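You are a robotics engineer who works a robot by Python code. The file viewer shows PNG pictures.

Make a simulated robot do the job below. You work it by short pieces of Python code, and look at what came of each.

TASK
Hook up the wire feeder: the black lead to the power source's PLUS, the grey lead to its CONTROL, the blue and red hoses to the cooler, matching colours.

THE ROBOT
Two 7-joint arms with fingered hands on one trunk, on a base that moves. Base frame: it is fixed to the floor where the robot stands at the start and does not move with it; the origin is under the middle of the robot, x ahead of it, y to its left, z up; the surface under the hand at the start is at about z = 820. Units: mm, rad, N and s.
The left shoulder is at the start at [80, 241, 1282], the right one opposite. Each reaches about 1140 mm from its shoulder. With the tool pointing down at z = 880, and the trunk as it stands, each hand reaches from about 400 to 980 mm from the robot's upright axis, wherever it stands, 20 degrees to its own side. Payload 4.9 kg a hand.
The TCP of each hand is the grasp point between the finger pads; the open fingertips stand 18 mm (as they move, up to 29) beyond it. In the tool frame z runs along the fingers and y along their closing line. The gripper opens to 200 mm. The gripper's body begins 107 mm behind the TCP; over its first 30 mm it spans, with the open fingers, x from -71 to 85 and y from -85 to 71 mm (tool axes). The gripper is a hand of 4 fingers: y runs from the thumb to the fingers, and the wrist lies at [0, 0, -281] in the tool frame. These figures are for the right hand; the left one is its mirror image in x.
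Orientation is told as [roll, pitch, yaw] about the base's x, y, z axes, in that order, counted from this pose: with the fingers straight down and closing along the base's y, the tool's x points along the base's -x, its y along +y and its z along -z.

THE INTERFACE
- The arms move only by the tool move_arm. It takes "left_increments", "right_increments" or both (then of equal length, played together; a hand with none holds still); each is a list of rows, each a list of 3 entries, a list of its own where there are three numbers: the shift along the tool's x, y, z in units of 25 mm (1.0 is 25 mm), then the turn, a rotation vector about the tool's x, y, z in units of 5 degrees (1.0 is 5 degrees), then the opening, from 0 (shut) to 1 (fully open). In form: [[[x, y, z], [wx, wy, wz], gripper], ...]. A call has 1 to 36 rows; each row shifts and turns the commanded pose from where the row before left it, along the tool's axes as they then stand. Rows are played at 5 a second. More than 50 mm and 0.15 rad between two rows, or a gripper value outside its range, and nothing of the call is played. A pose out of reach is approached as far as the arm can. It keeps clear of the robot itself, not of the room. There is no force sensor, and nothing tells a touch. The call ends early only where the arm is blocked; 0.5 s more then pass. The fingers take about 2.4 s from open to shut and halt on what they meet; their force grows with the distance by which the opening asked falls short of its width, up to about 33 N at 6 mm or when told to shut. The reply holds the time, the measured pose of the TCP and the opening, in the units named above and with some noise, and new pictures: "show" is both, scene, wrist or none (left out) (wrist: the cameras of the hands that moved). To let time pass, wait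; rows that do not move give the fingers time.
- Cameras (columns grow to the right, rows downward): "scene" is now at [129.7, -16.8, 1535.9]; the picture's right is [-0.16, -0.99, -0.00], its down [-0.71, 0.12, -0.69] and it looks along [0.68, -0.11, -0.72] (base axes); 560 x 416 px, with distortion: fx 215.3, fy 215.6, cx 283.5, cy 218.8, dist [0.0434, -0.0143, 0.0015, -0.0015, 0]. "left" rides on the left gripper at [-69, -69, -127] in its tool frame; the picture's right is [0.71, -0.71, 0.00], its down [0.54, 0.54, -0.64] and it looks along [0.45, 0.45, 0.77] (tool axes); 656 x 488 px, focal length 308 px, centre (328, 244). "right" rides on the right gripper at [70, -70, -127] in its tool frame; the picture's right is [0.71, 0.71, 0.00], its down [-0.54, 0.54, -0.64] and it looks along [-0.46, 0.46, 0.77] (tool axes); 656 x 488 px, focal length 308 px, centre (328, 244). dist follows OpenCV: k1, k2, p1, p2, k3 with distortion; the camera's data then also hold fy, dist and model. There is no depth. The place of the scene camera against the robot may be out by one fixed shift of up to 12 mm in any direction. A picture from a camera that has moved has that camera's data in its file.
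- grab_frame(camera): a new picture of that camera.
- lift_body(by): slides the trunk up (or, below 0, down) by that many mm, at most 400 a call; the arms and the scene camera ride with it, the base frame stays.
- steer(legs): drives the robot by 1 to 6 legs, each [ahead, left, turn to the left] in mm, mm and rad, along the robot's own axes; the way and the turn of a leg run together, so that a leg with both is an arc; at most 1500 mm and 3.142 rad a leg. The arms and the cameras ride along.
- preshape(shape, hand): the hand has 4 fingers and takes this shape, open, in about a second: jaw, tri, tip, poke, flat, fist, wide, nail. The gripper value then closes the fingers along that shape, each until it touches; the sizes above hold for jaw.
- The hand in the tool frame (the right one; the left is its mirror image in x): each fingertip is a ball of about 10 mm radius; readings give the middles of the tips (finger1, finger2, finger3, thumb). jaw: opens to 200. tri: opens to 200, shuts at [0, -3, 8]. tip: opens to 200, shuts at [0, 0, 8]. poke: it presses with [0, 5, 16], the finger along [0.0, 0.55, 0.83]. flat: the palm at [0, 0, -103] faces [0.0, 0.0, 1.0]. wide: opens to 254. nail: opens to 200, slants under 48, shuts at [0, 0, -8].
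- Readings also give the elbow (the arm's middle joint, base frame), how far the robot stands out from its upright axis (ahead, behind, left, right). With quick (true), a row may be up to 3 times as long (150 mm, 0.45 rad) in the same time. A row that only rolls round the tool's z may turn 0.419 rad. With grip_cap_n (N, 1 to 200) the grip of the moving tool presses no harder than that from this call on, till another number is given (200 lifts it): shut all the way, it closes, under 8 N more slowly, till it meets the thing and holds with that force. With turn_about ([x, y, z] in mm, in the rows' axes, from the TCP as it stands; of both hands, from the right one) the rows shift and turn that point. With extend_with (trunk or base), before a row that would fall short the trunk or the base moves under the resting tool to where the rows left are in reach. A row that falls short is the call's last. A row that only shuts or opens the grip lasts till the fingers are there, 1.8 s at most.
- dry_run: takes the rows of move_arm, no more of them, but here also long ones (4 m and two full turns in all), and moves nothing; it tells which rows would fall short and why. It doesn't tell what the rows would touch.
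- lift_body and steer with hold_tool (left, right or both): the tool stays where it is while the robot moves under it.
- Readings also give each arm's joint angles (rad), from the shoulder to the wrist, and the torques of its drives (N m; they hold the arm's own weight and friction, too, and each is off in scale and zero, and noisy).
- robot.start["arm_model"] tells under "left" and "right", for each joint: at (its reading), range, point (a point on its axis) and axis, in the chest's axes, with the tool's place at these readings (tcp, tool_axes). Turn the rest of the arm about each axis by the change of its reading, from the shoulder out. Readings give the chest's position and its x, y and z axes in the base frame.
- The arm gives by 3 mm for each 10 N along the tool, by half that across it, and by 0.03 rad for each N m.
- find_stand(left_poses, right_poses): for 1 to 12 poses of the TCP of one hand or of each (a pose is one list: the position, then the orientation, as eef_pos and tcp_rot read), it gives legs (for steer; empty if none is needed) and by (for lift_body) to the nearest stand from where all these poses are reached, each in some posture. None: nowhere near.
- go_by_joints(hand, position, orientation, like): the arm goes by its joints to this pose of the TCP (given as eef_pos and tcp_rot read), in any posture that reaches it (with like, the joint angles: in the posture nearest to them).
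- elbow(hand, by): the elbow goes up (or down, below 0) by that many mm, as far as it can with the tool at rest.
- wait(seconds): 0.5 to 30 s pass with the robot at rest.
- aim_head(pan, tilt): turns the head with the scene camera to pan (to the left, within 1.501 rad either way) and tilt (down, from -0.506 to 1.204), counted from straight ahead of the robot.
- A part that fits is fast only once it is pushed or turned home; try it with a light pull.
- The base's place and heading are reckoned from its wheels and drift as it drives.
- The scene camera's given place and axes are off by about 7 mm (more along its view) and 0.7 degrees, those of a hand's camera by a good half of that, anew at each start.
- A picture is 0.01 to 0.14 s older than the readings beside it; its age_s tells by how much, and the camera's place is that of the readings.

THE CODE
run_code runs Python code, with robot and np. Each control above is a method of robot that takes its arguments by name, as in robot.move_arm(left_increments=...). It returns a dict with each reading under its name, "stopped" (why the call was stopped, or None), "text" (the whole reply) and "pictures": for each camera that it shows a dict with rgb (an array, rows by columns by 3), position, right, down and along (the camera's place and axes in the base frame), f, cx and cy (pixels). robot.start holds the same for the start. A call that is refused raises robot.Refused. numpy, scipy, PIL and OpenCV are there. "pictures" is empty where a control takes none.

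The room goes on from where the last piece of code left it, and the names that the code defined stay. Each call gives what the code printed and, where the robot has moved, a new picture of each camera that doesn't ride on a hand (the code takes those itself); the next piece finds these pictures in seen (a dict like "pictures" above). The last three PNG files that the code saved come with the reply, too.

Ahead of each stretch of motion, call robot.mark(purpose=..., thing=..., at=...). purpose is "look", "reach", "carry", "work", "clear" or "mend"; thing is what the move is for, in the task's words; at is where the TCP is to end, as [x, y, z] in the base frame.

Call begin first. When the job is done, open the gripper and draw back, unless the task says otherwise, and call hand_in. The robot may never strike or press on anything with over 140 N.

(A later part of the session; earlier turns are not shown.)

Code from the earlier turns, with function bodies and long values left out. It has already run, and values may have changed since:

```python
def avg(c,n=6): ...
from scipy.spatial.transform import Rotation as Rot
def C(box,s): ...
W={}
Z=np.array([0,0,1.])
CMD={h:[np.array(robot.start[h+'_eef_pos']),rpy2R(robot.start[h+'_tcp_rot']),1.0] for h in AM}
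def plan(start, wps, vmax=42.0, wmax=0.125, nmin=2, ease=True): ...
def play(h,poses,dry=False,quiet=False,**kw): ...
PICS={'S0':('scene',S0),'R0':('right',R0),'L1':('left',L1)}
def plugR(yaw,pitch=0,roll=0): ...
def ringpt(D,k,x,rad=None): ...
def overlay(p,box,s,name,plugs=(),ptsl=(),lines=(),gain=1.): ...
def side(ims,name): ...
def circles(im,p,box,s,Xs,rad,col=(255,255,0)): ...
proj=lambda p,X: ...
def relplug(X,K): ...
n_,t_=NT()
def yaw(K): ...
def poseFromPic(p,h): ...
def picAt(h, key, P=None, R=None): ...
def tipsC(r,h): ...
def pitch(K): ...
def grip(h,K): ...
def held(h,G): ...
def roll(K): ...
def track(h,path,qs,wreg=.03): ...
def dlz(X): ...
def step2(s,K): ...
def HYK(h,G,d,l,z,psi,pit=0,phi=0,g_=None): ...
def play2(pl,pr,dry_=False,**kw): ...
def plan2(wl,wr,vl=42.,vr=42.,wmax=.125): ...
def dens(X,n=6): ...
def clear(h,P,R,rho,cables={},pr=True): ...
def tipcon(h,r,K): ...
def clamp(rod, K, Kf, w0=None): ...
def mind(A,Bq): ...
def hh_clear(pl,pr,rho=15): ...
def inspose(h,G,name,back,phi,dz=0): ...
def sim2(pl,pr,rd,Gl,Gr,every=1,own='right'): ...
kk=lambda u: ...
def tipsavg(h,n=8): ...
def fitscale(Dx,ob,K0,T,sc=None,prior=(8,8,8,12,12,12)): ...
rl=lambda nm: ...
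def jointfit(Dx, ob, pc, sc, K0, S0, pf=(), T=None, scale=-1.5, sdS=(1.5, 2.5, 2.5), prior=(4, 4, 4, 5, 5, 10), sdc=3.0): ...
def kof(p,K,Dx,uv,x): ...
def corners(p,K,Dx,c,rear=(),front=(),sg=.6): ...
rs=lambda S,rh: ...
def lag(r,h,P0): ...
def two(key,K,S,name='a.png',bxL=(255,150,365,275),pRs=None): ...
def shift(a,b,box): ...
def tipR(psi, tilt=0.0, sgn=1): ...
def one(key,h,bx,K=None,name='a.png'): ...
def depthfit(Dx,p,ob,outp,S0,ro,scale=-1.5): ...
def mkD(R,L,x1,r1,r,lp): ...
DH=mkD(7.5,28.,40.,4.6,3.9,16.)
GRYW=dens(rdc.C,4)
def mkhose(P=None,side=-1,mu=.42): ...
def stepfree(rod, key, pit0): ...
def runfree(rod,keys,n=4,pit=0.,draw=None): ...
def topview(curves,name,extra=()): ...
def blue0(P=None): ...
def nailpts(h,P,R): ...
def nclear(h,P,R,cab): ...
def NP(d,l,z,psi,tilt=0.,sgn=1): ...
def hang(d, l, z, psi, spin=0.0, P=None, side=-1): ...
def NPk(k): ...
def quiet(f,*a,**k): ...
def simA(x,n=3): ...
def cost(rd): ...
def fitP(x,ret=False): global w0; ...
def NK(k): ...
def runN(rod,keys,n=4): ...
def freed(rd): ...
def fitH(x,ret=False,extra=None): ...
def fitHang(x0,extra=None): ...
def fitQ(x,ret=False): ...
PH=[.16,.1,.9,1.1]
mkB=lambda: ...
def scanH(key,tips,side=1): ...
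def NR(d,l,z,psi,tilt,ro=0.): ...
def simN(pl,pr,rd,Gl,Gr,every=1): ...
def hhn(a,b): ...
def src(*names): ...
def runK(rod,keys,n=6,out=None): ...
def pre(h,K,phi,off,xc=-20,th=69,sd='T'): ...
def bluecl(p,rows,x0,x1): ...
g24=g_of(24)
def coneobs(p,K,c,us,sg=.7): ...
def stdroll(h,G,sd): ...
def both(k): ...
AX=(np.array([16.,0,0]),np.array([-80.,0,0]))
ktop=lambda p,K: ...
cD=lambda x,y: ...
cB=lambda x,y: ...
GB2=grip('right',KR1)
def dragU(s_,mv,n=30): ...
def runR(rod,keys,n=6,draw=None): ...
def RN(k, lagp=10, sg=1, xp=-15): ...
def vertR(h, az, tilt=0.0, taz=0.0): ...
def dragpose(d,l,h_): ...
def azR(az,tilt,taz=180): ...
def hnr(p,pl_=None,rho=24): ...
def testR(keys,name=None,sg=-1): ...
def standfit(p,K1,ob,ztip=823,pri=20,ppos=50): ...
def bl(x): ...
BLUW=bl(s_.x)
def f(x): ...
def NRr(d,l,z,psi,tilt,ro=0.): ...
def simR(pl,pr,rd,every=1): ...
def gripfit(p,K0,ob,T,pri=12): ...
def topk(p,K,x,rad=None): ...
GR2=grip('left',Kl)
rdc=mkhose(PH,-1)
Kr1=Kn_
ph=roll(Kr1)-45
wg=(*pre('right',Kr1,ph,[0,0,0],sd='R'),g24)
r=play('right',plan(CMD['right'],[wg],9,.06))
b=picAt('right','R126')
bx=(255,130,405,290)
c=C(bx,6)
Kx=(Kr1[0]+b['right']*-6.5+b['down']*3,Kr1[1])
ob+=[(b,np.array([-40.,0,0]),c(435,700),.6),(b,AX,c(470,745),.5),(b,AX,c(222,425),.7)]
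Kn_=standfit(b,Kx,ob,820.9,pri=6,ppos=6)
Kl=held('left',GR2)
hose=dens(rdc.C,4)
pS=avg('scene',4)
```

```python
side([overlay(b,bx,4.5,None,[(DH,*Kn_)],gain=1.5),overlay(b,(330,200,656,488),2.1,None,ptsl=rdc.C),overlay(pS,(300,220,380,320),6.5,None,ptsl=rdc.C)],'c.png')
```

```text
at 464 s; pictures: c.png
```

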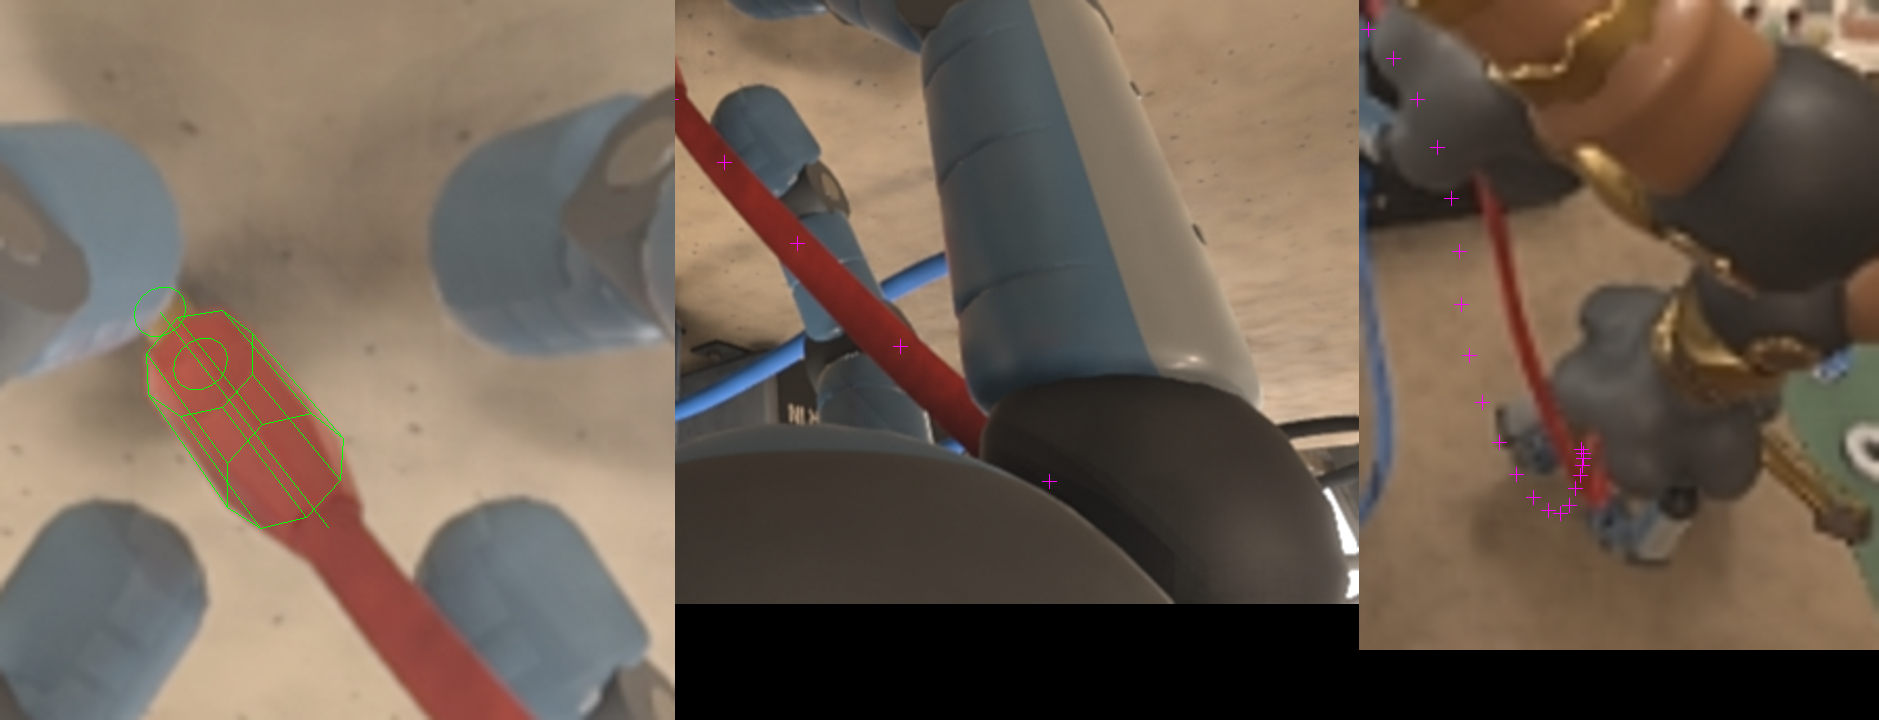

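```python
b1=b;PICS['R127']=('right',avg('right',4));b=picAt('right','R127')
print(shift(b1,b,(285,195,340,255)))
ph=roll(Kn_)-45;wg=(*pre('right',Kn_,ph,[0,0,0],sd='R'),g24);print(dlz(wg[0])-dlz(CMD['right'][0]),np.degrees(Rot.from_matrix(CMD['right'][1].T@wg[1]).as_rotvec()));clear('right',wg[0],wg[1],24,{'hose':hose})
```

```text
[-0.11  0.15]
[ 6.5  -1.96 -1.  ] [ 0.15 -6.08  2.4 ]
{'bench': 10.1, 'box': 147.8, 'hose': 14.7, 'black': 355.3}
at 467 s; pictures: none, as the robot has not moved
```

```python
r=play('right',plan(CMD['right'],[wg],4,.05))
```

```text
right t 471.4 stopped None pos [ 733.9 -472.7  859.5] err [3.28 0.8  1.48] rot err deg [-0.15 -0.1   0.15] w 47.5
  q [1.208, 1.314, -2.325, 2.086, 0.604, -0.946, -0.091] elbow [549.9, -848.2, 1338.3] chest z 1479.4
  tips [[32.8, -0.6, 8.1], [0.1, 33.2, 7.7], [-33.1, 0.2, 8.6], [0.9, -34.4, 8.6]]
at 472 s; pictures: scene
```

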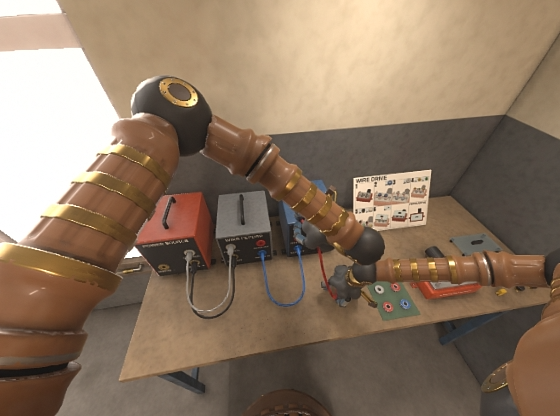

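```python
Kr1=Kn_;PICS['R128']=('right',avg('right',4));b=picAt('right','R128');print((poseFromPic(PICS['R128'][1],'right')[0]-CMD['right'][0])@np.c_[n_,t_,Z])
side([overlay(b,bx,6,None,gain=1.5),circles(overlay(b,bx,6,None,[(DH,*Kr1)],gain=1.5),b,bx,6,tipsC(r,'right'),10)],'a.png');tipcon('right',r,Kr1)
```

```text
[ 1.89 -1.14  2.19]
  tips x [-28.1 -28.7 -11.1 -11. ] radial [31.8 32.  31.9 33.2]
at 474 s; pictures: a.png
```

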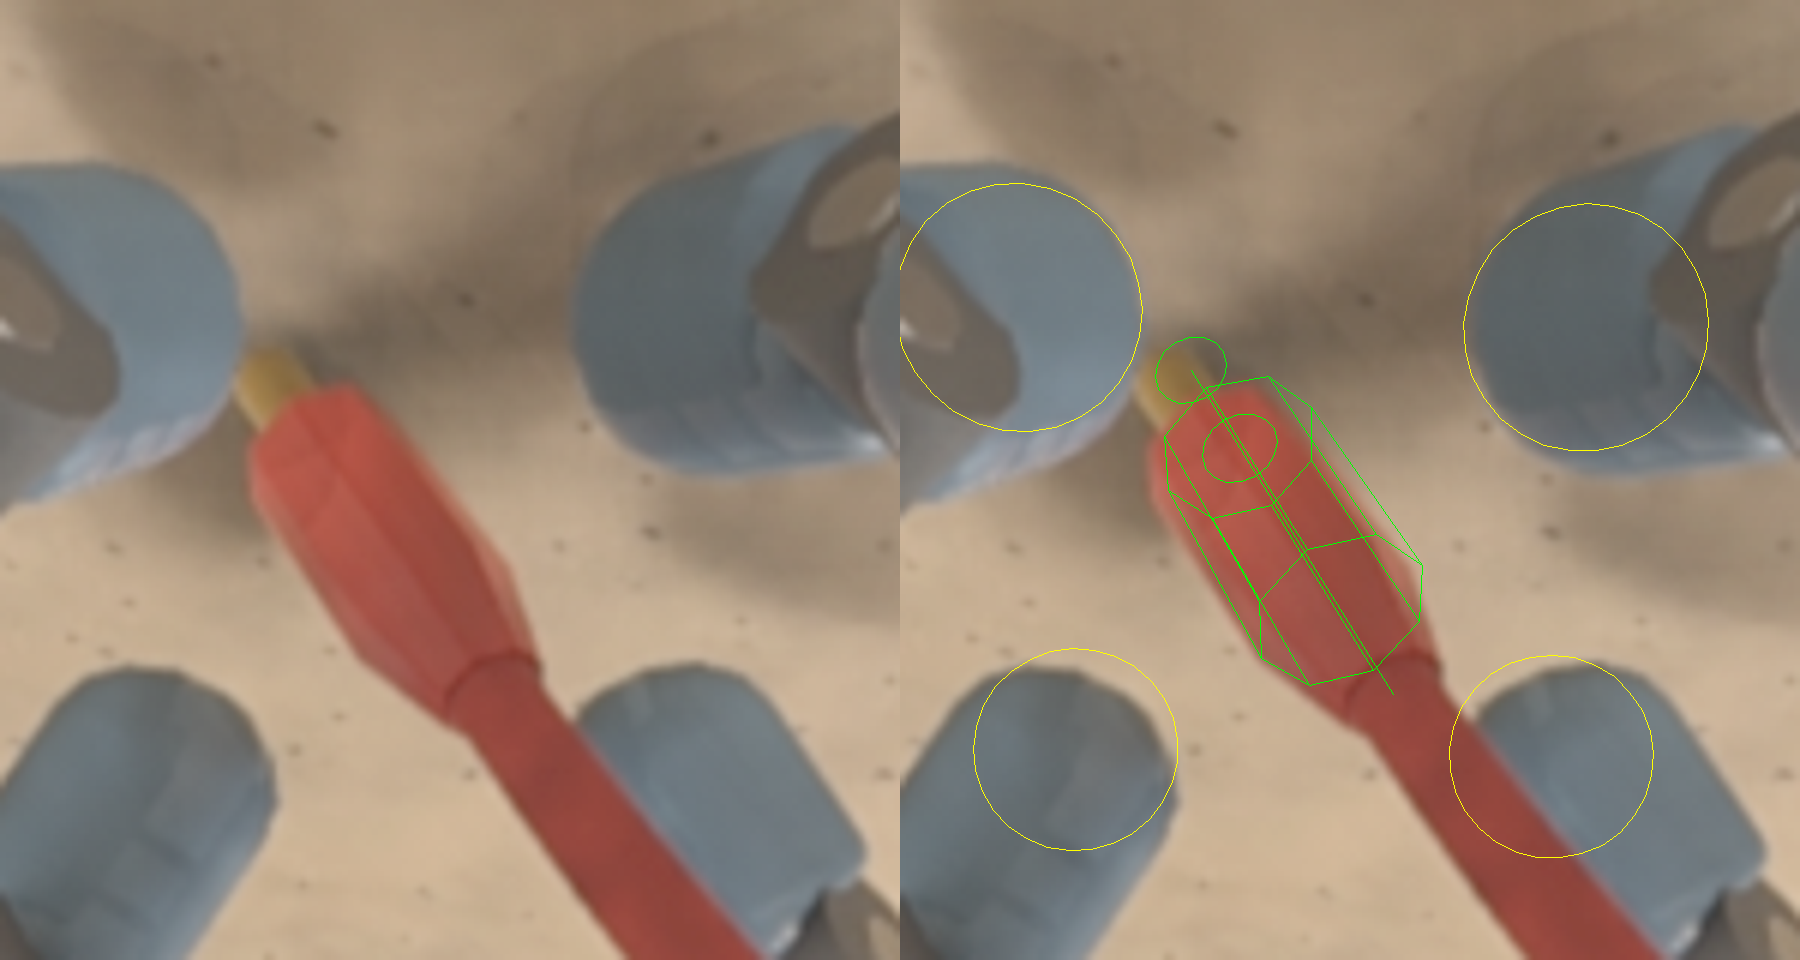

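```python
r=play('right',[(CMD['right'][0],CMD['right'][1],0.)],grip_cap_n=16);tipcon('right',r,Kr1)
```

```text
right t 478.8 stopped None pos [ 734.2 -472.8  859.7] err [3.58 0.7  1.68] rot err deg [-0.25 -0.28  0.18] w 8.2
  q [1.208, 1.314, -2.325, 2.087, 0.602, -0.946, -0.091] elbow [549.9, -848.2, 1338.3] chest z 1479.4
  tips [[15.1, 0.0, 8.7], [0.1, 16.2, 9.0], [-15.2, 0.4, 8.0], [0.3, -15.2, 9.7]]
  tips x [-23.2 -23.2 -16.2 -14.6] radial [14.8 15.9 14.7 14.3]
at 479 s; pictures: scene
```

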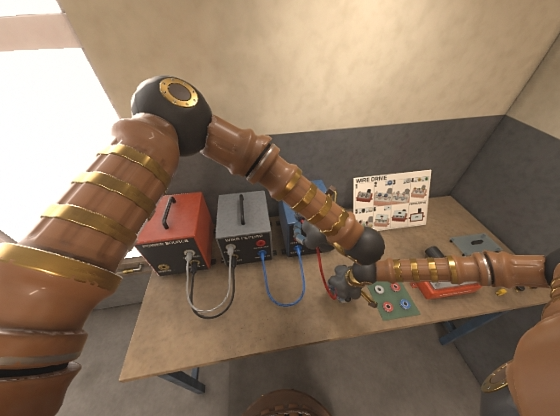

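```python
a,b=both('129');bxC=(275,145,365,275)
side([overlay(b,bxC,8,None,gain=1.6),overlay(b,bxC,8,None,[(DH,*held('right',GB2))],gain=1.6),overlay(a,(280,140,360,270),6.5,None,[(DH,*held('left',GR2))],gain=1.3)],'a.png')
```

```text
left [-1.2 -2.5 -1.6]
right [ 1.9 -1.   2.2]
at 482 s; pictures: a.png
```

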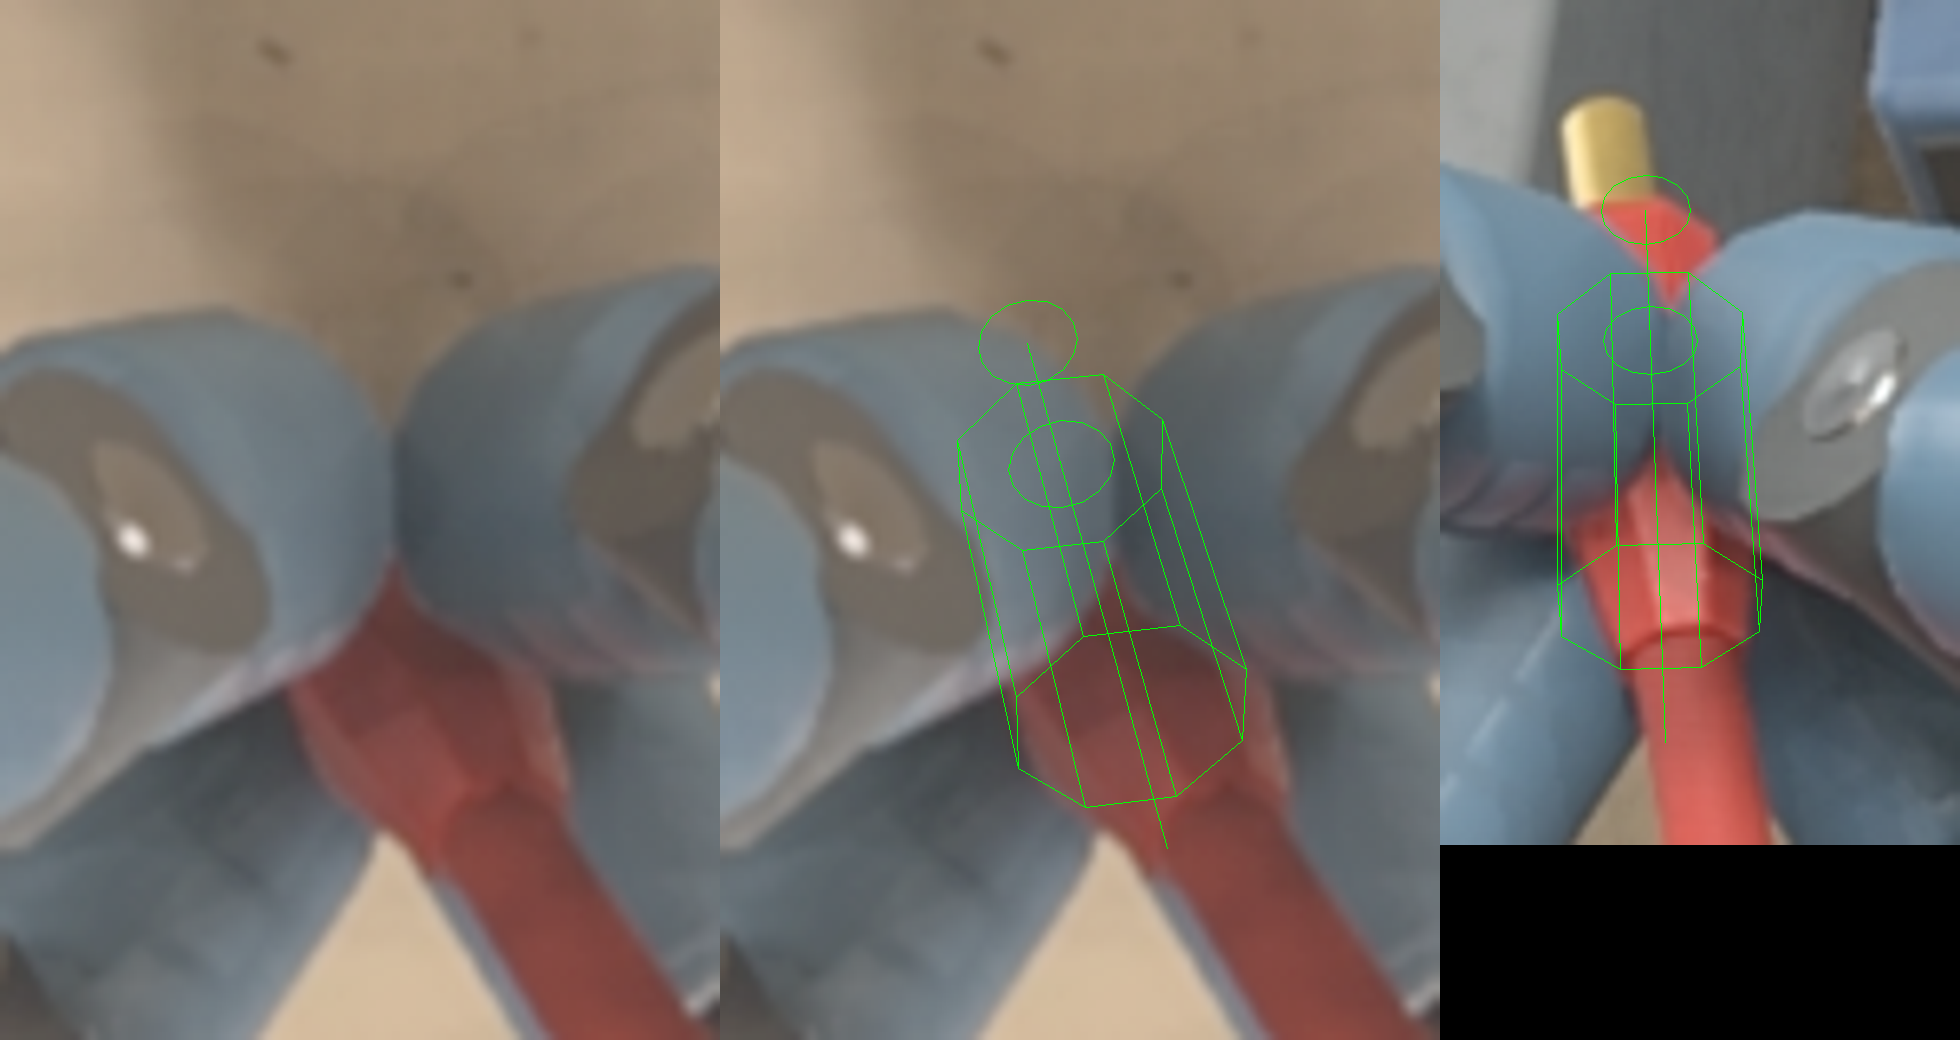

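```python
print(r['left_fingertips'],r['left_grip_width'])
bx=(275,140,365,280)
side([overlay(dict(a,rgb=PICS[k][1]['rgb']),bx,7,None,gain=1.4) for k in ('L121','L123','L129')],'a.png')
```

```text
[[-13.6, 0.0, 8.2], [0.2, 16.5, 8.3], [15.3, 0.3, 6.4], [-0.2, -11.9, 8.5]] 8.3
at 482 s; pictures: a.png
```

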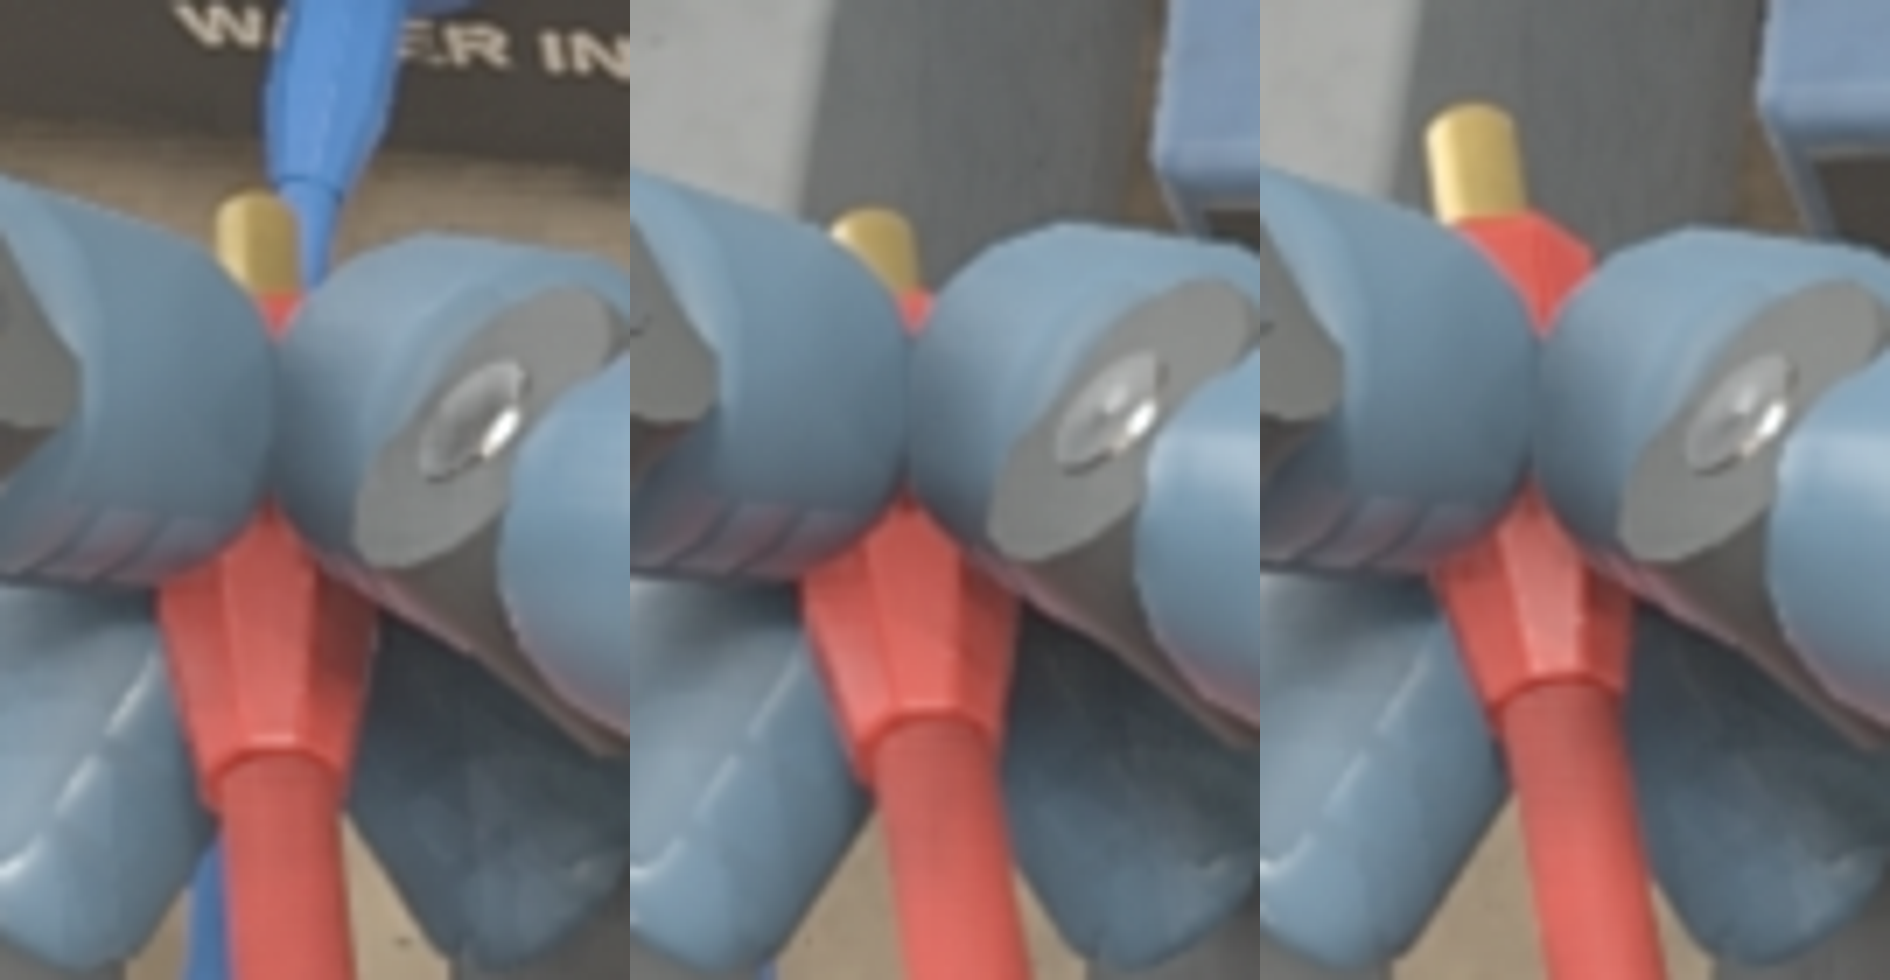

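```python
c0=C(bx,7);c=lambda x,y:c0(x-1260,y);T=tipsC(r,'left');K0=held('left',GR2);K0=(K0[0]+K0[1][:,0]*6,K0[1])
k4=topk(a,K0,-28)
ob=[(a,ringpt(DH,k,-28),c(*u),1.) for k,u in zip(k4,[(1428,555),(1497,515),(1580,515),(1635,560)])]+[(a,ringpt(DH,k,-40,4.6),c(*u),.5) for k,u in zip(k4[1:3],[(1533,680),(1580,675)])]
ob+=[(a,ringpt(DH,k,0),c(*u),.5) for k,u in zip(k4[2:],[(1533,212),(1592,252)])]+[(a,(ringpt(DH,k4[1],0),ringpt(DH,k4[2],0)),c(1470,218),.4)]+[(a,AX,c(*u),.4) for u in ((1474,150),(1482,205),(1563,730))]+[(a,np.array([15.,0,0]),c(1470,135),.8)]
Kl=gripfit(a,K0,ob,T);tipcon('left',r,Kl);GR2=grip('left',Kl);print(np.degrees(np.arccos(GR2[1][2,0])),stdroll('left',GR2,'T'))
c=C(bxC,8);T=tipsC(r,'right');K0=Kr1
ob=corners(b,K0,DH,c,rear=[(548,690),(322,785),(285,690)],sg=.9)+[(b,np.array([-40.,0,0]),c(502,838),.6),(b,AX,c(540,890),.5),(b,AX,c(418,725),.8)]
Kr1n=gripfit(b,K0,ob,T,8);tipcon('right',r,Kr1n);GR1=grip('right',Kr1n);print(np.degrees(np.arccos(GR1[1][2,0])),stdroll('right',GR1,'R'))
side([overlay(a,bx,6,None,[(DH,*Kl)],gain=1.4),overlay(b,bxC,6.5,None,[(DH,*Kr1n)],gain=1.6)],'a.png')
```

```text
12.7 [ 1.  -0.1  3.   1.3 -7.5 -0.1] [ 726.9 -466.8 1195.4] head 19.2 pitch -11.2 roll -23.9
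  tips x [-21.  -27.7 -32.4 -23.6] radial [13.8 13.  13.7 15.1]
21.089274579071798 (np.float64(-42.228857906650504), np.float64(8.276175215848085), np.float64(4.4297138196535295))
26.4 [-0.9 -0.1  2.4 -8.4 -4.9 -2.3] [ 617.7 -634.8  834.4] head -37.2 pitch -58.6 roll 59.2
  tips x [-21.9 -23.8 -16.  -12.6] radial [15.4 16.3 14.4 13.1]
23.681683304371795 (np.float64(37.18285174967249), np.float64(-4.9250658579421), np.float64(8.172955745178989))
at 482 s; pictures: a.png
```

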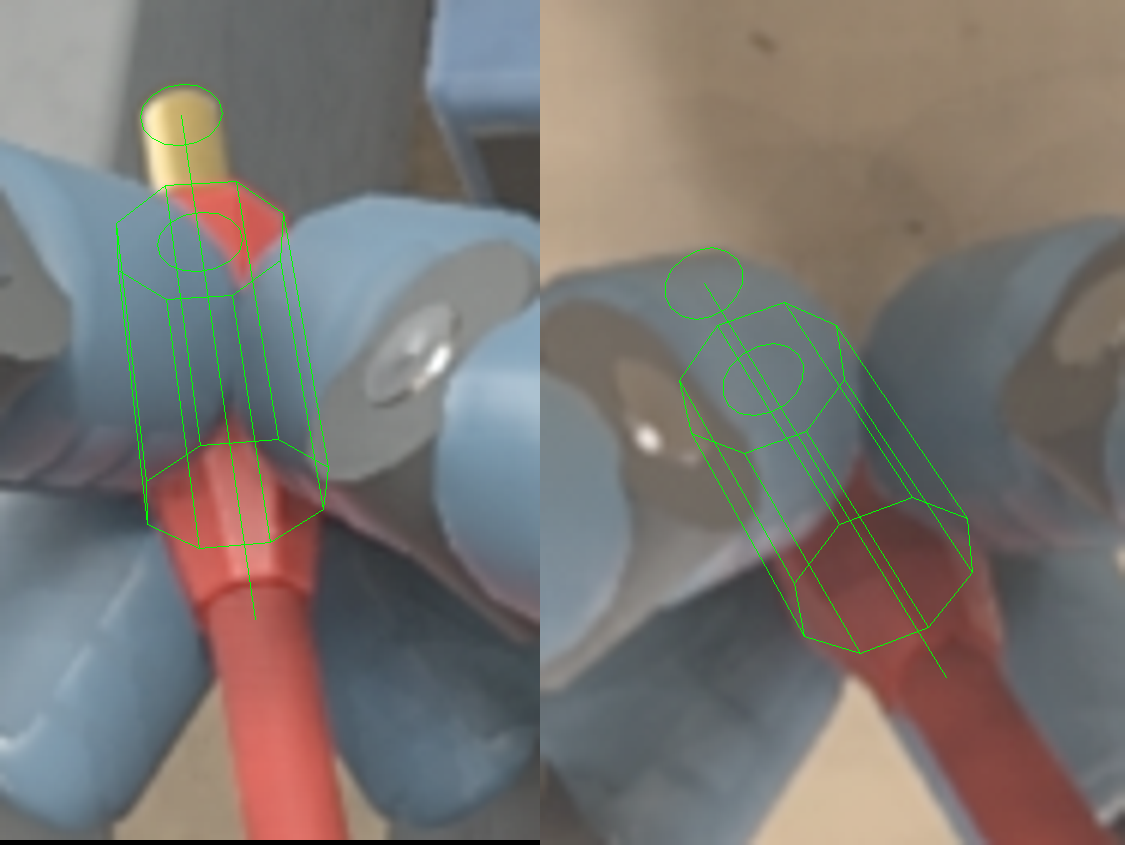

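```python
GR1=grip('right',(Kr1n[0],plugR(yaw(Kr1n)+4,pitch(Kr1n),68)))
print(stdroll('right',GR1,'R'))
roL,roR=-48,43
wl=[HYK('left',GR2,728,-430,1140,16,-10,-28),HYK('left',GR2,740,-355,1020,6,-4,-42),inspose('left',GR2,'f_out',36,roL)]
wr=[HYK('right',GR1,640,-640,900,-28,-48,64),HYK('right',GR1,715,-570,975,-8,-14,50),inspose('right',GR1,'c_ret',35,roR)]
pl,pr=plan2(wl,wr,26,26,.09);print(len(pl))
rd=mkhose(PH,-1);rd.w=rdc.w.copy()
for p,q in zip(pl,pr):
    Kl_=(p[0]+p[1]@GR2[0],p[1]@GR2[1]);Kr_=(q[0]+q[1]@GR1[0],q[1]@GR1[1]);clamp(rd,Kl_,Kr_);Cc=dens(rd.C[1:-1],3)
    cl=clear('left',p[0],p[1],12,{'g':GRYW,'b':BLUW,'h':Cc},False);cr=clear('right',q[0],q[1],12,{'b':BLUW,'h':Cc},False)
    print(dlz(Kl_[0]).round(),dlz(Kr_[0]).round(),'M',rd.M.round(2),rd.M2.round(2),'h-blue %.0f'%(mind(Cc,BLUW)-8),'L',{k:round(v) for k,v in cl.items() if k not in('black','bench')},'R',{k:round(v) for k,v in cr.items() if k!='black'},'hh %.0f'%hh_clear(p,q))
tl=track('left',[p[:2] for p in pl],np.array(r['left_joint angles']));tr=track('right',[p[:2] for p in pr],np.array(r['right_joint angles']))
print(tl[-1][0].round(2),'mg %.2f'%min(t[1] for t in tl),dlz(tl[-1][3]).round(),tr[-1][0].round(2),'mg %.2f'%min(t[1] for t in tr),dlz(tr[-1][3]).round())
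ext=lambda ps:ps+[(ps[-1][0]+n_*x,ps[-1][1],0.) for x in (22,46)]
x=play2(ext(pl),ext(pr),True)
```

```text
(np.float64(42.273181461183405), np.float64(-3.000907124015944), np.float64(7.328377567977453))
17
[ 727. -462. 1189.] [ 621. -636.  847.] M [ 0.02 -0.05 -0.03] [-0.   -0.    0.01] h-blue 128 L {'box': 147, 'g': 332, 'b': 274, 'h': 9} R {'bench': 26, 'box': 151, 'b': 82, 'h': 16} hh 87
[ 727. -453. 1176.] [ 628. -637.  870.] M [ 0.02 -0.05 -0.03] [-0.   -0.    0.02] h-blue 134 L {'box': 138, 'g': 316, 'b': 262, 'h': 10} R {'bench': 48, 'box': 147, 'b': 91, 'h': 16} hh 76
[ 727. -443. 1160.] [ 637. -639.  893.] M [ 0.02 -0.04 -0.03] [-0.   -0.01  0.02] h-blue 141 L {'box': 130, 'g': 298, 'b': 247, 'h': 10} R {'bench': 69, 'box': 144, 'b': 102, 'h': 16} hh 74
[ 728. -433. 1145.] [ 644. -640.  907.] M [ 0.02 -0.04 -0.03] [-0.01 -0.01  0.02] h-blue 146 L {'box': 121, 'g': 279, 'b': 232, 'h': 10} R {'bench': 82, 'box': 141, 'b': 108, 'h': 16} hh 81
[ 729. -424. 1130.] [ 651. -639.  919.] M [ 0.02 -0.03 -0.03] [-0.01 -0.01  0.02] h-blue 148 L {'box': 113, 'g': 260, 'b': 218, 'h': 10} R {'bench': 92, 'box': 139, 'b': 111, 'h': 15} hh 86
[ 730. -414. 1115.] [ 658. -635.  931.] M [ 0.02 -0.03 -0.03] [-0.01 -0.02  0.02] h-blue 148 L {'box': 106, 'g': 241, 'b': 204, 'h': 10} R {'bench': 102, 'box': 138, 'b': 112, 'h': 15} hh 85
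[ 731. -405. 1099.] [ 666. -628.  941.] M [ 0.02 -0.03 -0.03] [-0.01 -0.02  0.02] h-blue 147 L {'box': 102, 'g': 221, 'b': 191, 'h': 10} R {'bench': 111, 'box': 136, 'b': 112, 'h': 15} hh 86
[ 732. -395. 1084.] [ 673. -620.  950.] M [ 0.01 -0.03 -0.03] [-0.01 -0.02  0.02] h-blue 144 L {'box': 100, 'g': 202, 'b': 178, 'h': 10} R {'bench': 118, 'box': 135, 'b': 109, 'h': 14} hh 86
[ 733. -386. 1069.] [ 681. -611.  958.] M [ 0.01 -0.03 -0.03] [-0.01 -0.02  0.02] h-blue 139 L {'box': 100, 'g': 182, 'b': 166, 'h': 10} R {'bench': 125, 'box': 130, 'b': 106, 'h': 14} hh 84
[ 735. -376. 1054.] [ 689. -600.  965.] M [ 0.01 -0.03 -0.03] [-0.01 -0.03  0.02] h-blue 134 L {'box': 93, 'g': 163, 'b': 148, 'h': 10} R {'bench': 130, 'box': 123, 'b': 101, 'h': 14} hh 84
[ 737. -367. 1039.] [ 699. -588.  970.] M [ 0.01 -0.03 -0.03] [-0.01 -0.03  0.02] h-blue 122 L {'box': 89, 'g': 144, 'b': 130, 'h': 10} R {'bench': 134, 'box': 115, 'b': 94, 'h': 13} hh 86
[ 739. -358. 1024.] [ 709. -576.  974.] M [ 0.01 -0.03 -0.02] [-0.01 -0.03  0.02] h-blue 105 L {'box': 87, 'g': 126, 'b': 112, 'h': 10} R {'bench': 136, 'box': 106, 'b': 86, 'h': 13} hh 89
[ 744. -349. 1009.] [ 722. -563.  976.] M [ 0.01 -0.03 -0.02] [-0.01 -0.03  0.02] h-blue 88 L {'box': 82, 'g': 108, 'b': 96, 'h': 10} R {'bench': 135, 'box': 95, 'b': 77, 'h': 13} hh 93
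[ 753. -341.  996.] [ 739. -545.  976.] M [ 0.01 -0.03 -0.02] [-0.01 -0.03  0.02] h-blue 69 L {'box': 73, 'g': 92, 'b': 80, 'h': 10} R {'bench': 130, 'box': 80, 'b': 65, 'h': 13} hh 87
[ 765. -335.  984.] [ 758. -523.  974.] M [ 0.01 -0.03 -0.02] [-0.01 -0.03  0.02] h-blue 49 L {'box': 61, 'g': 80, 'b': 66, 'h': 10} R {'bench': 125, 'box': 62, 'b': 54, 'h': 13} hh 78
[ 775. -331.  975.] [ 773. -507.  973.] M [ 0.01 -0.03 -0.02] [-0.01 -0.03  0.02] h-blue 33 L {'box': 51, 'g': 72, 'b': 57, 'h': 10} R {'bench': 120, 'box': 47, 'b': 50, 'h': 13} hh 70
[ 779. -329.  971.] [ 780. -499.  971.] M [ 0.01 -0.03 -0.02] [-0.01 -0.03  0.02] h-blue 26 L {'box': 47, 'g': 68, 'b': 53, 'h': 10} R {'bench': 117, 'box': 40, 'b': 48, 'h': 14} hh 67
[ 0.65  0.99 -2.24  1.94 -0.54 -1.36 -2.  ] mg 0.22 [ 474.  106. 1213.] [ 1.37  0.77 -2.26  2.04 -0.57 -0.97 -0.95] mg 0.26 [ 258. -849. 1143.]
19 ['every row is in reach']
at 485 s; pictures: scene
```

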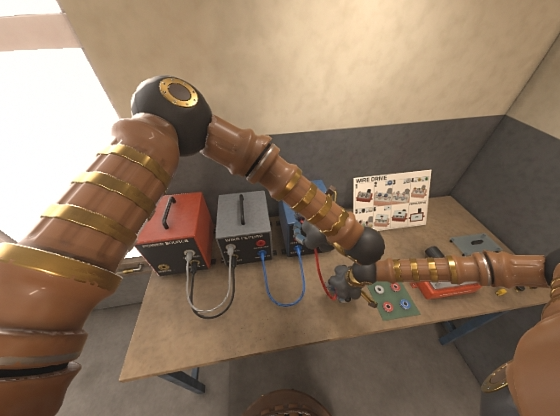

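```python
robot.mark(purpose='carry',thing='red hose',at=[float(v) for v in pl[-1][0]])
r=play2(pl,pr)
```

```text
left t 489.1 stopped None pos [ 795.1 -151.   975.8] err [-2.6  -0.36 -1.2 ] rot err deg [0.23 0.2  0.27] w 8.4
  q [0.255, 1.351, -2.485, 1.948, -0.241, -1.595, -1.496] elbow [572.0, 136.6, 1350.1] chest z 1480.9
  tips [[-13.6, 0.0, 8.2], [-1.0, 17.2, 8.9], [13.3, -2.3, 6.0], [0.0, -11.5, 7.5]]
right t 489.1 stopped None pos [ 843.8 -312.7  976.9] err [0.12 1.29 3.59] rot err deg [-0.07  0.11 -0.06] w 9.0
  q [0.834, 1.26, -2.436, 2.063, -0.459, -1.349, -0.293] elbow [645.2, -727.0, 1313.4] chest z 1480.9
  tips [[14.2, 0.4, 7.9], [1.4, 15.4, 9.3], [-13.6, -0.6, 7.2], [-0.1, -12.4, 8.6]]
at 489 s; pictures: scene
```

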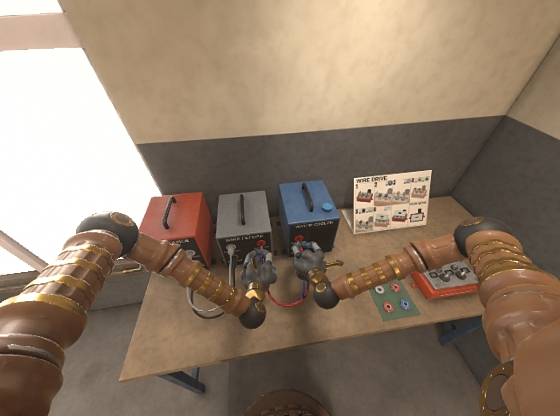

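```python
a,b=both('130');KL=held('left',GR2);KR=held('right',GR1)
side([overlay(a,(0,0,656,488),1.4,None,gain=1.2),overlay(b,(0,0,656,488),1.4,None,gain=1.2)],'a.png')
bxA=(275,105,370,270);u=proj(b,W['f_out']);bxB=tuple(int(v) for v in np.r_[u-[30,25],u+[35,80]]);print(bxB)
side([overlay(a,bxA,8,None,gain=1.4),overlay(b,bxB,12,None,gain=1.4)],'b.png')
```

```text
left [-3.6  0.1 -0.6]
right [0.5 1.2 3.6]
(273, 294, 338, 399)
at 490 s; pictures: a.png, b.png
```

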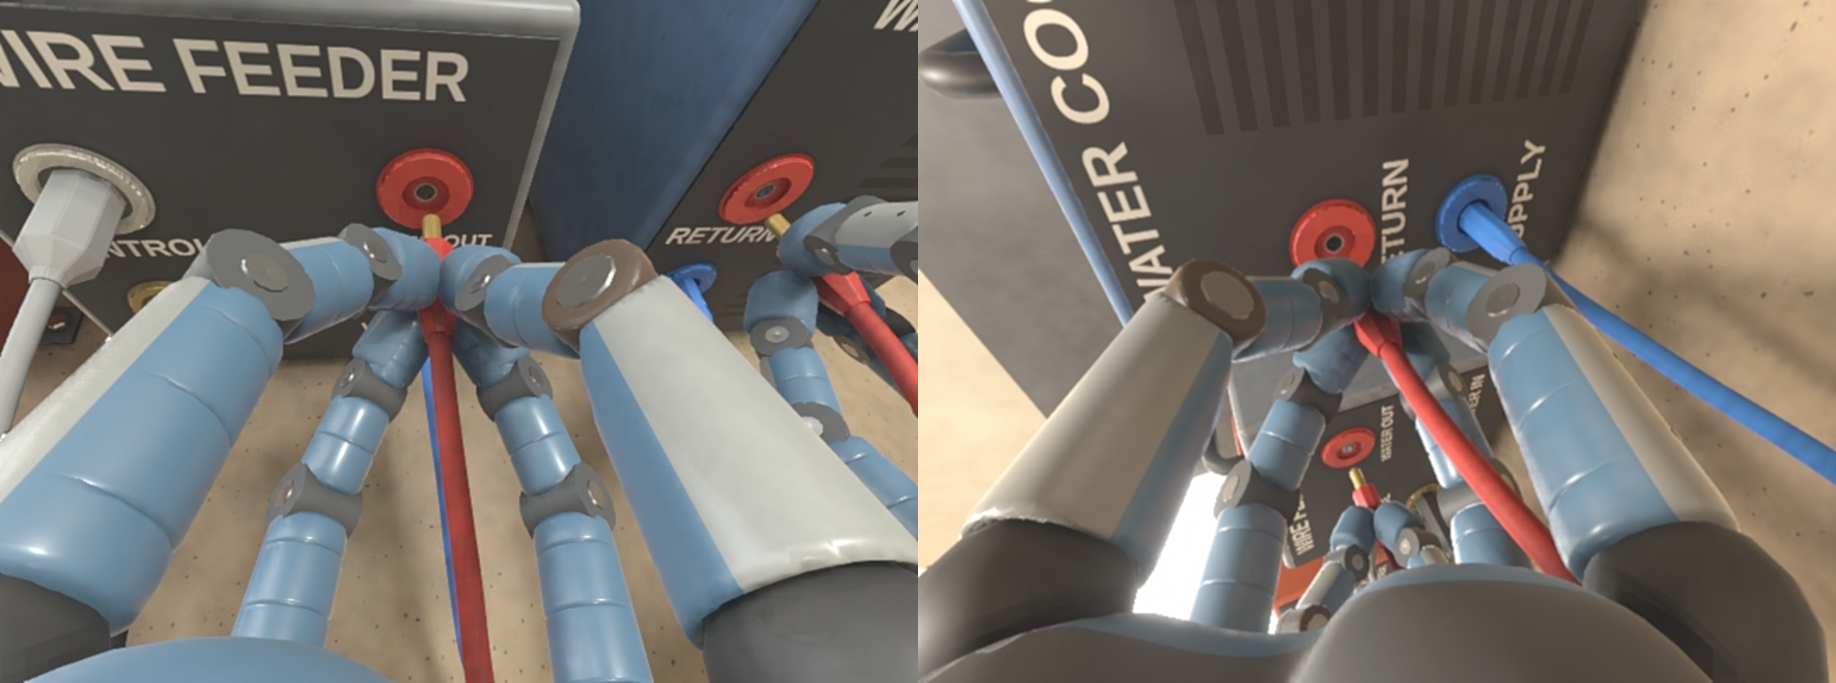

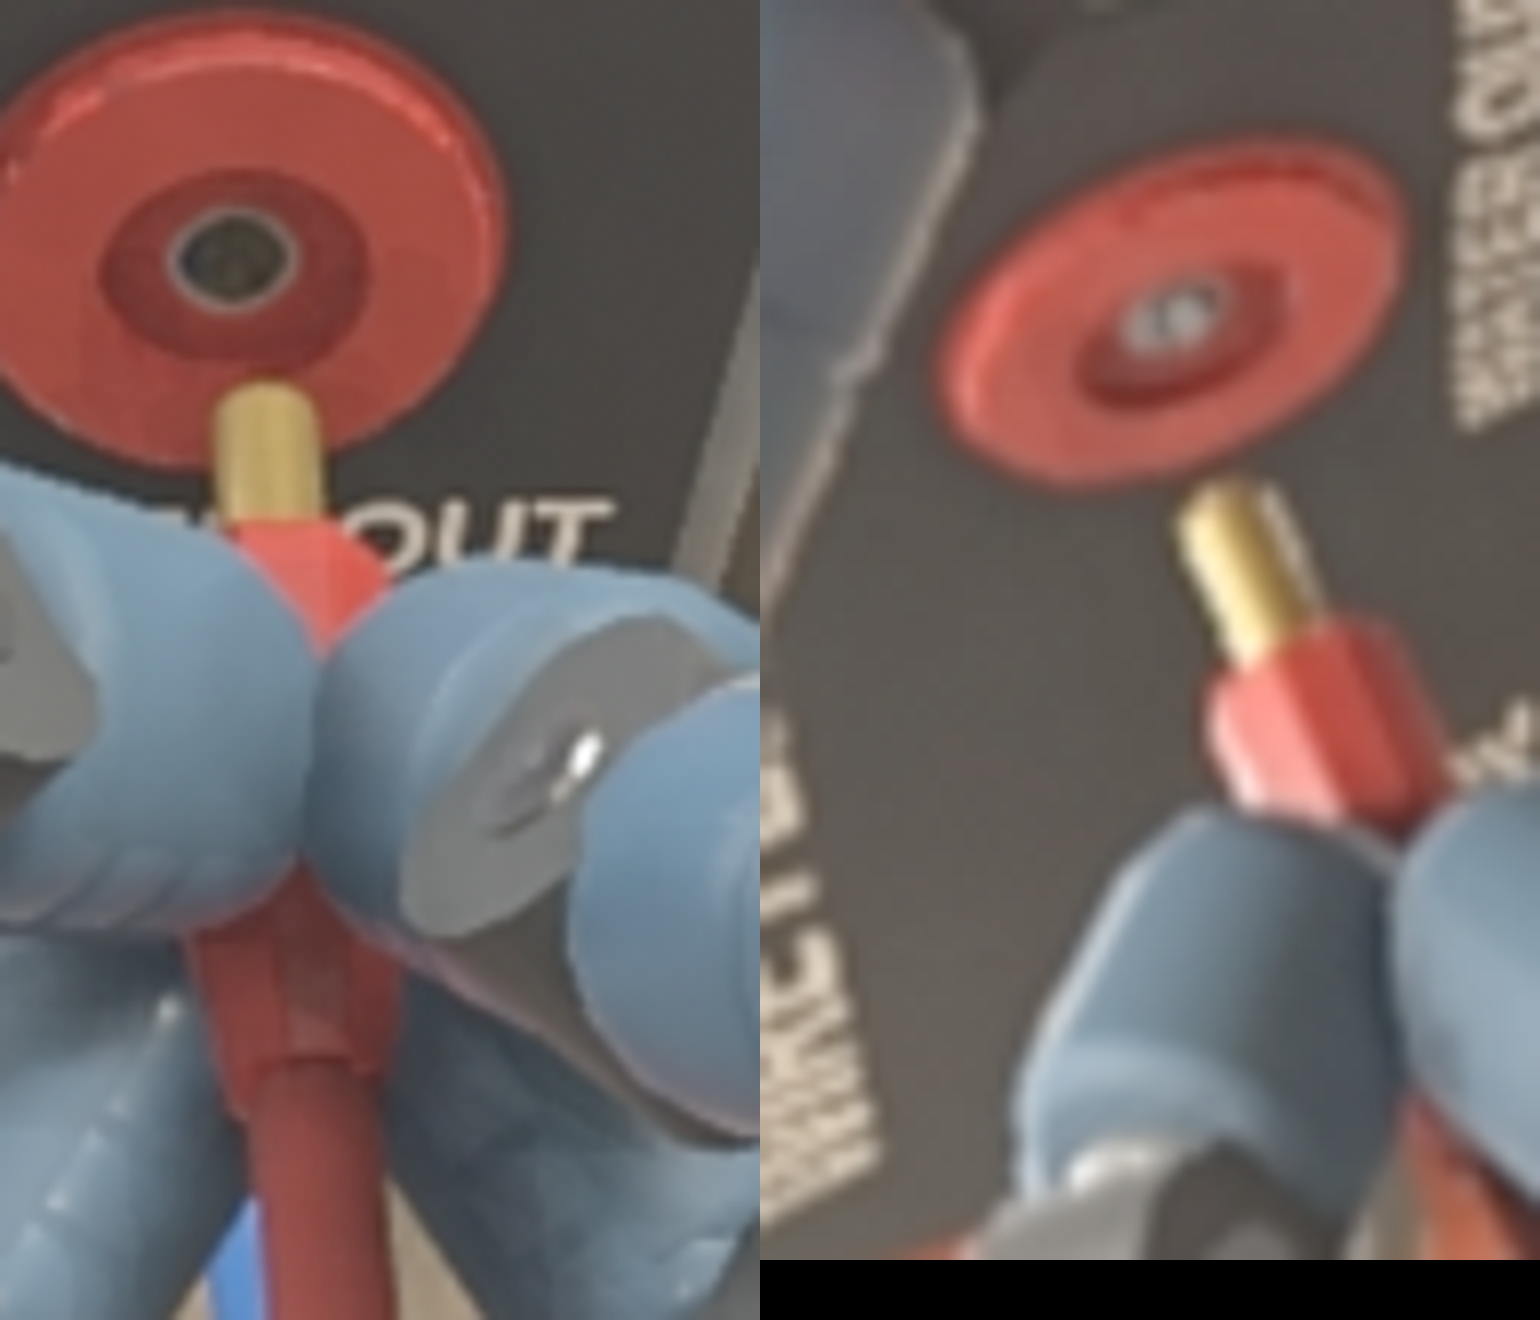

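```python
cA=C(bxA,8);cB0=C(bxB,12);cB=lambda x,y:cB0(x-760,y)
k4=topk(a,KL,-28)
ob=[(a,ringpt(DH,k,-40,4.6),cA(*u),.5) for k,u in zip(k4[1:3],[(288,1056),(342,1056)])]+[(a,ringpt(DH,k,0),cA(*u),.5) for k,u in zip(k4[2:],[(332,520),(390,572)])]
ob+=[(a,(ringpt(DH,k4[1],0),ringpt(DH,k4[2],0)),cA(260,521),.3),(a,AX,cA(267,430),.25),(a,AX,cA(272,505),.25),(a,AX,cA(314,1120),.5),(a,AX,cA(295,950),.7)]
ob+=[(b,AX,cB(1236,520),.25),(b,AX,cB(1278,625),.25),(b,AX,cB(1345,790),.5)]
pc=[(a,16,3.2,[cA(266,380)],.5),(b,16,3.2,[cB(1222,478)],.5),(b,0,7.9,[cB(1255,668),cB(1325,625),cB(1207,705),cB(1385,620)],.6)]
sc=[(a,None,-.25,[cA(*u) for u in [(172,262),(235,211),(297,256),(235,307),(190,226),(278,292)]],.3),
    (a,21.2,-.1,[cA(*u) for u in [(250,3),(512,230),(60,68),(440,72)]],.6),
    (a,9.8,-2.7,[cA(*u) for u in [(98,275),(240,168),(372,265),(225,367)]],.5),
    (b,None,-.25,[cB(*u) for u in [(1122,335),(1232,290),(1185,277),(1160,357)]],.45),
    (b,21.2,-.1,[cB(*u) for u in [(935,385),(1280,133),(1412,225),(1060,228)]],.6),
    (b,9.8,-2.7,[cB(*u) for u in [(1078,380),(1300,285),(1240,255),(1130,412)]],.5)]
KL1,SL,g_=jointfit(DH,ob,pc,sc,KL,W['f_out'],pf=[b],T=tipsC(r,'left'),sdS=(3,3,3));tipcon('left',r,KL1)
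side([overlay(a,bxA,5,None,[(DH,*KL1)],lines=rs(SL,4.4),gain=1.4),overlay(g_(b),bxB,7.8,None,[(DH,*KL1)],lines=rs(SL,4.4),gain=1.4)],'b.png')
bxC=(255,135,365,275);bxD=(505,100,645,245)
side([overlay(b,bxC,8,None,gain=1.4),overlay(a,bxD,7.5,None,gain=1.3)],'a.png')
```

```text
x [ 0.  -1.2  0.2  3.5  1.3 -3.8 -0.7 -1.5 -0.6 -2.   4.7  1.9  1.4  2.4]
[np.float64(2.0), np.float64(2.2), np.float64(2.3), np.float64(1.0), np.float64(1.3), np.float64(1.4), np.float64(3.6), np.float64(2.0), np.float64(1.6), np.float64(1.5), np.float64(1.3)]
tip-socket d,l,z [-19.3  -0.2   2.2] +- [0.3 0.1 0.3] head -3.5 pitch 1.8 roll -44.4 socket [ 814.4 -330.5  970.8]
  tips x [-21.2 -27.8 -31.1 -23.8] radial [13.1 13.3 14.1 15.2]
at 490 s; pictures: b.png, a.png
```

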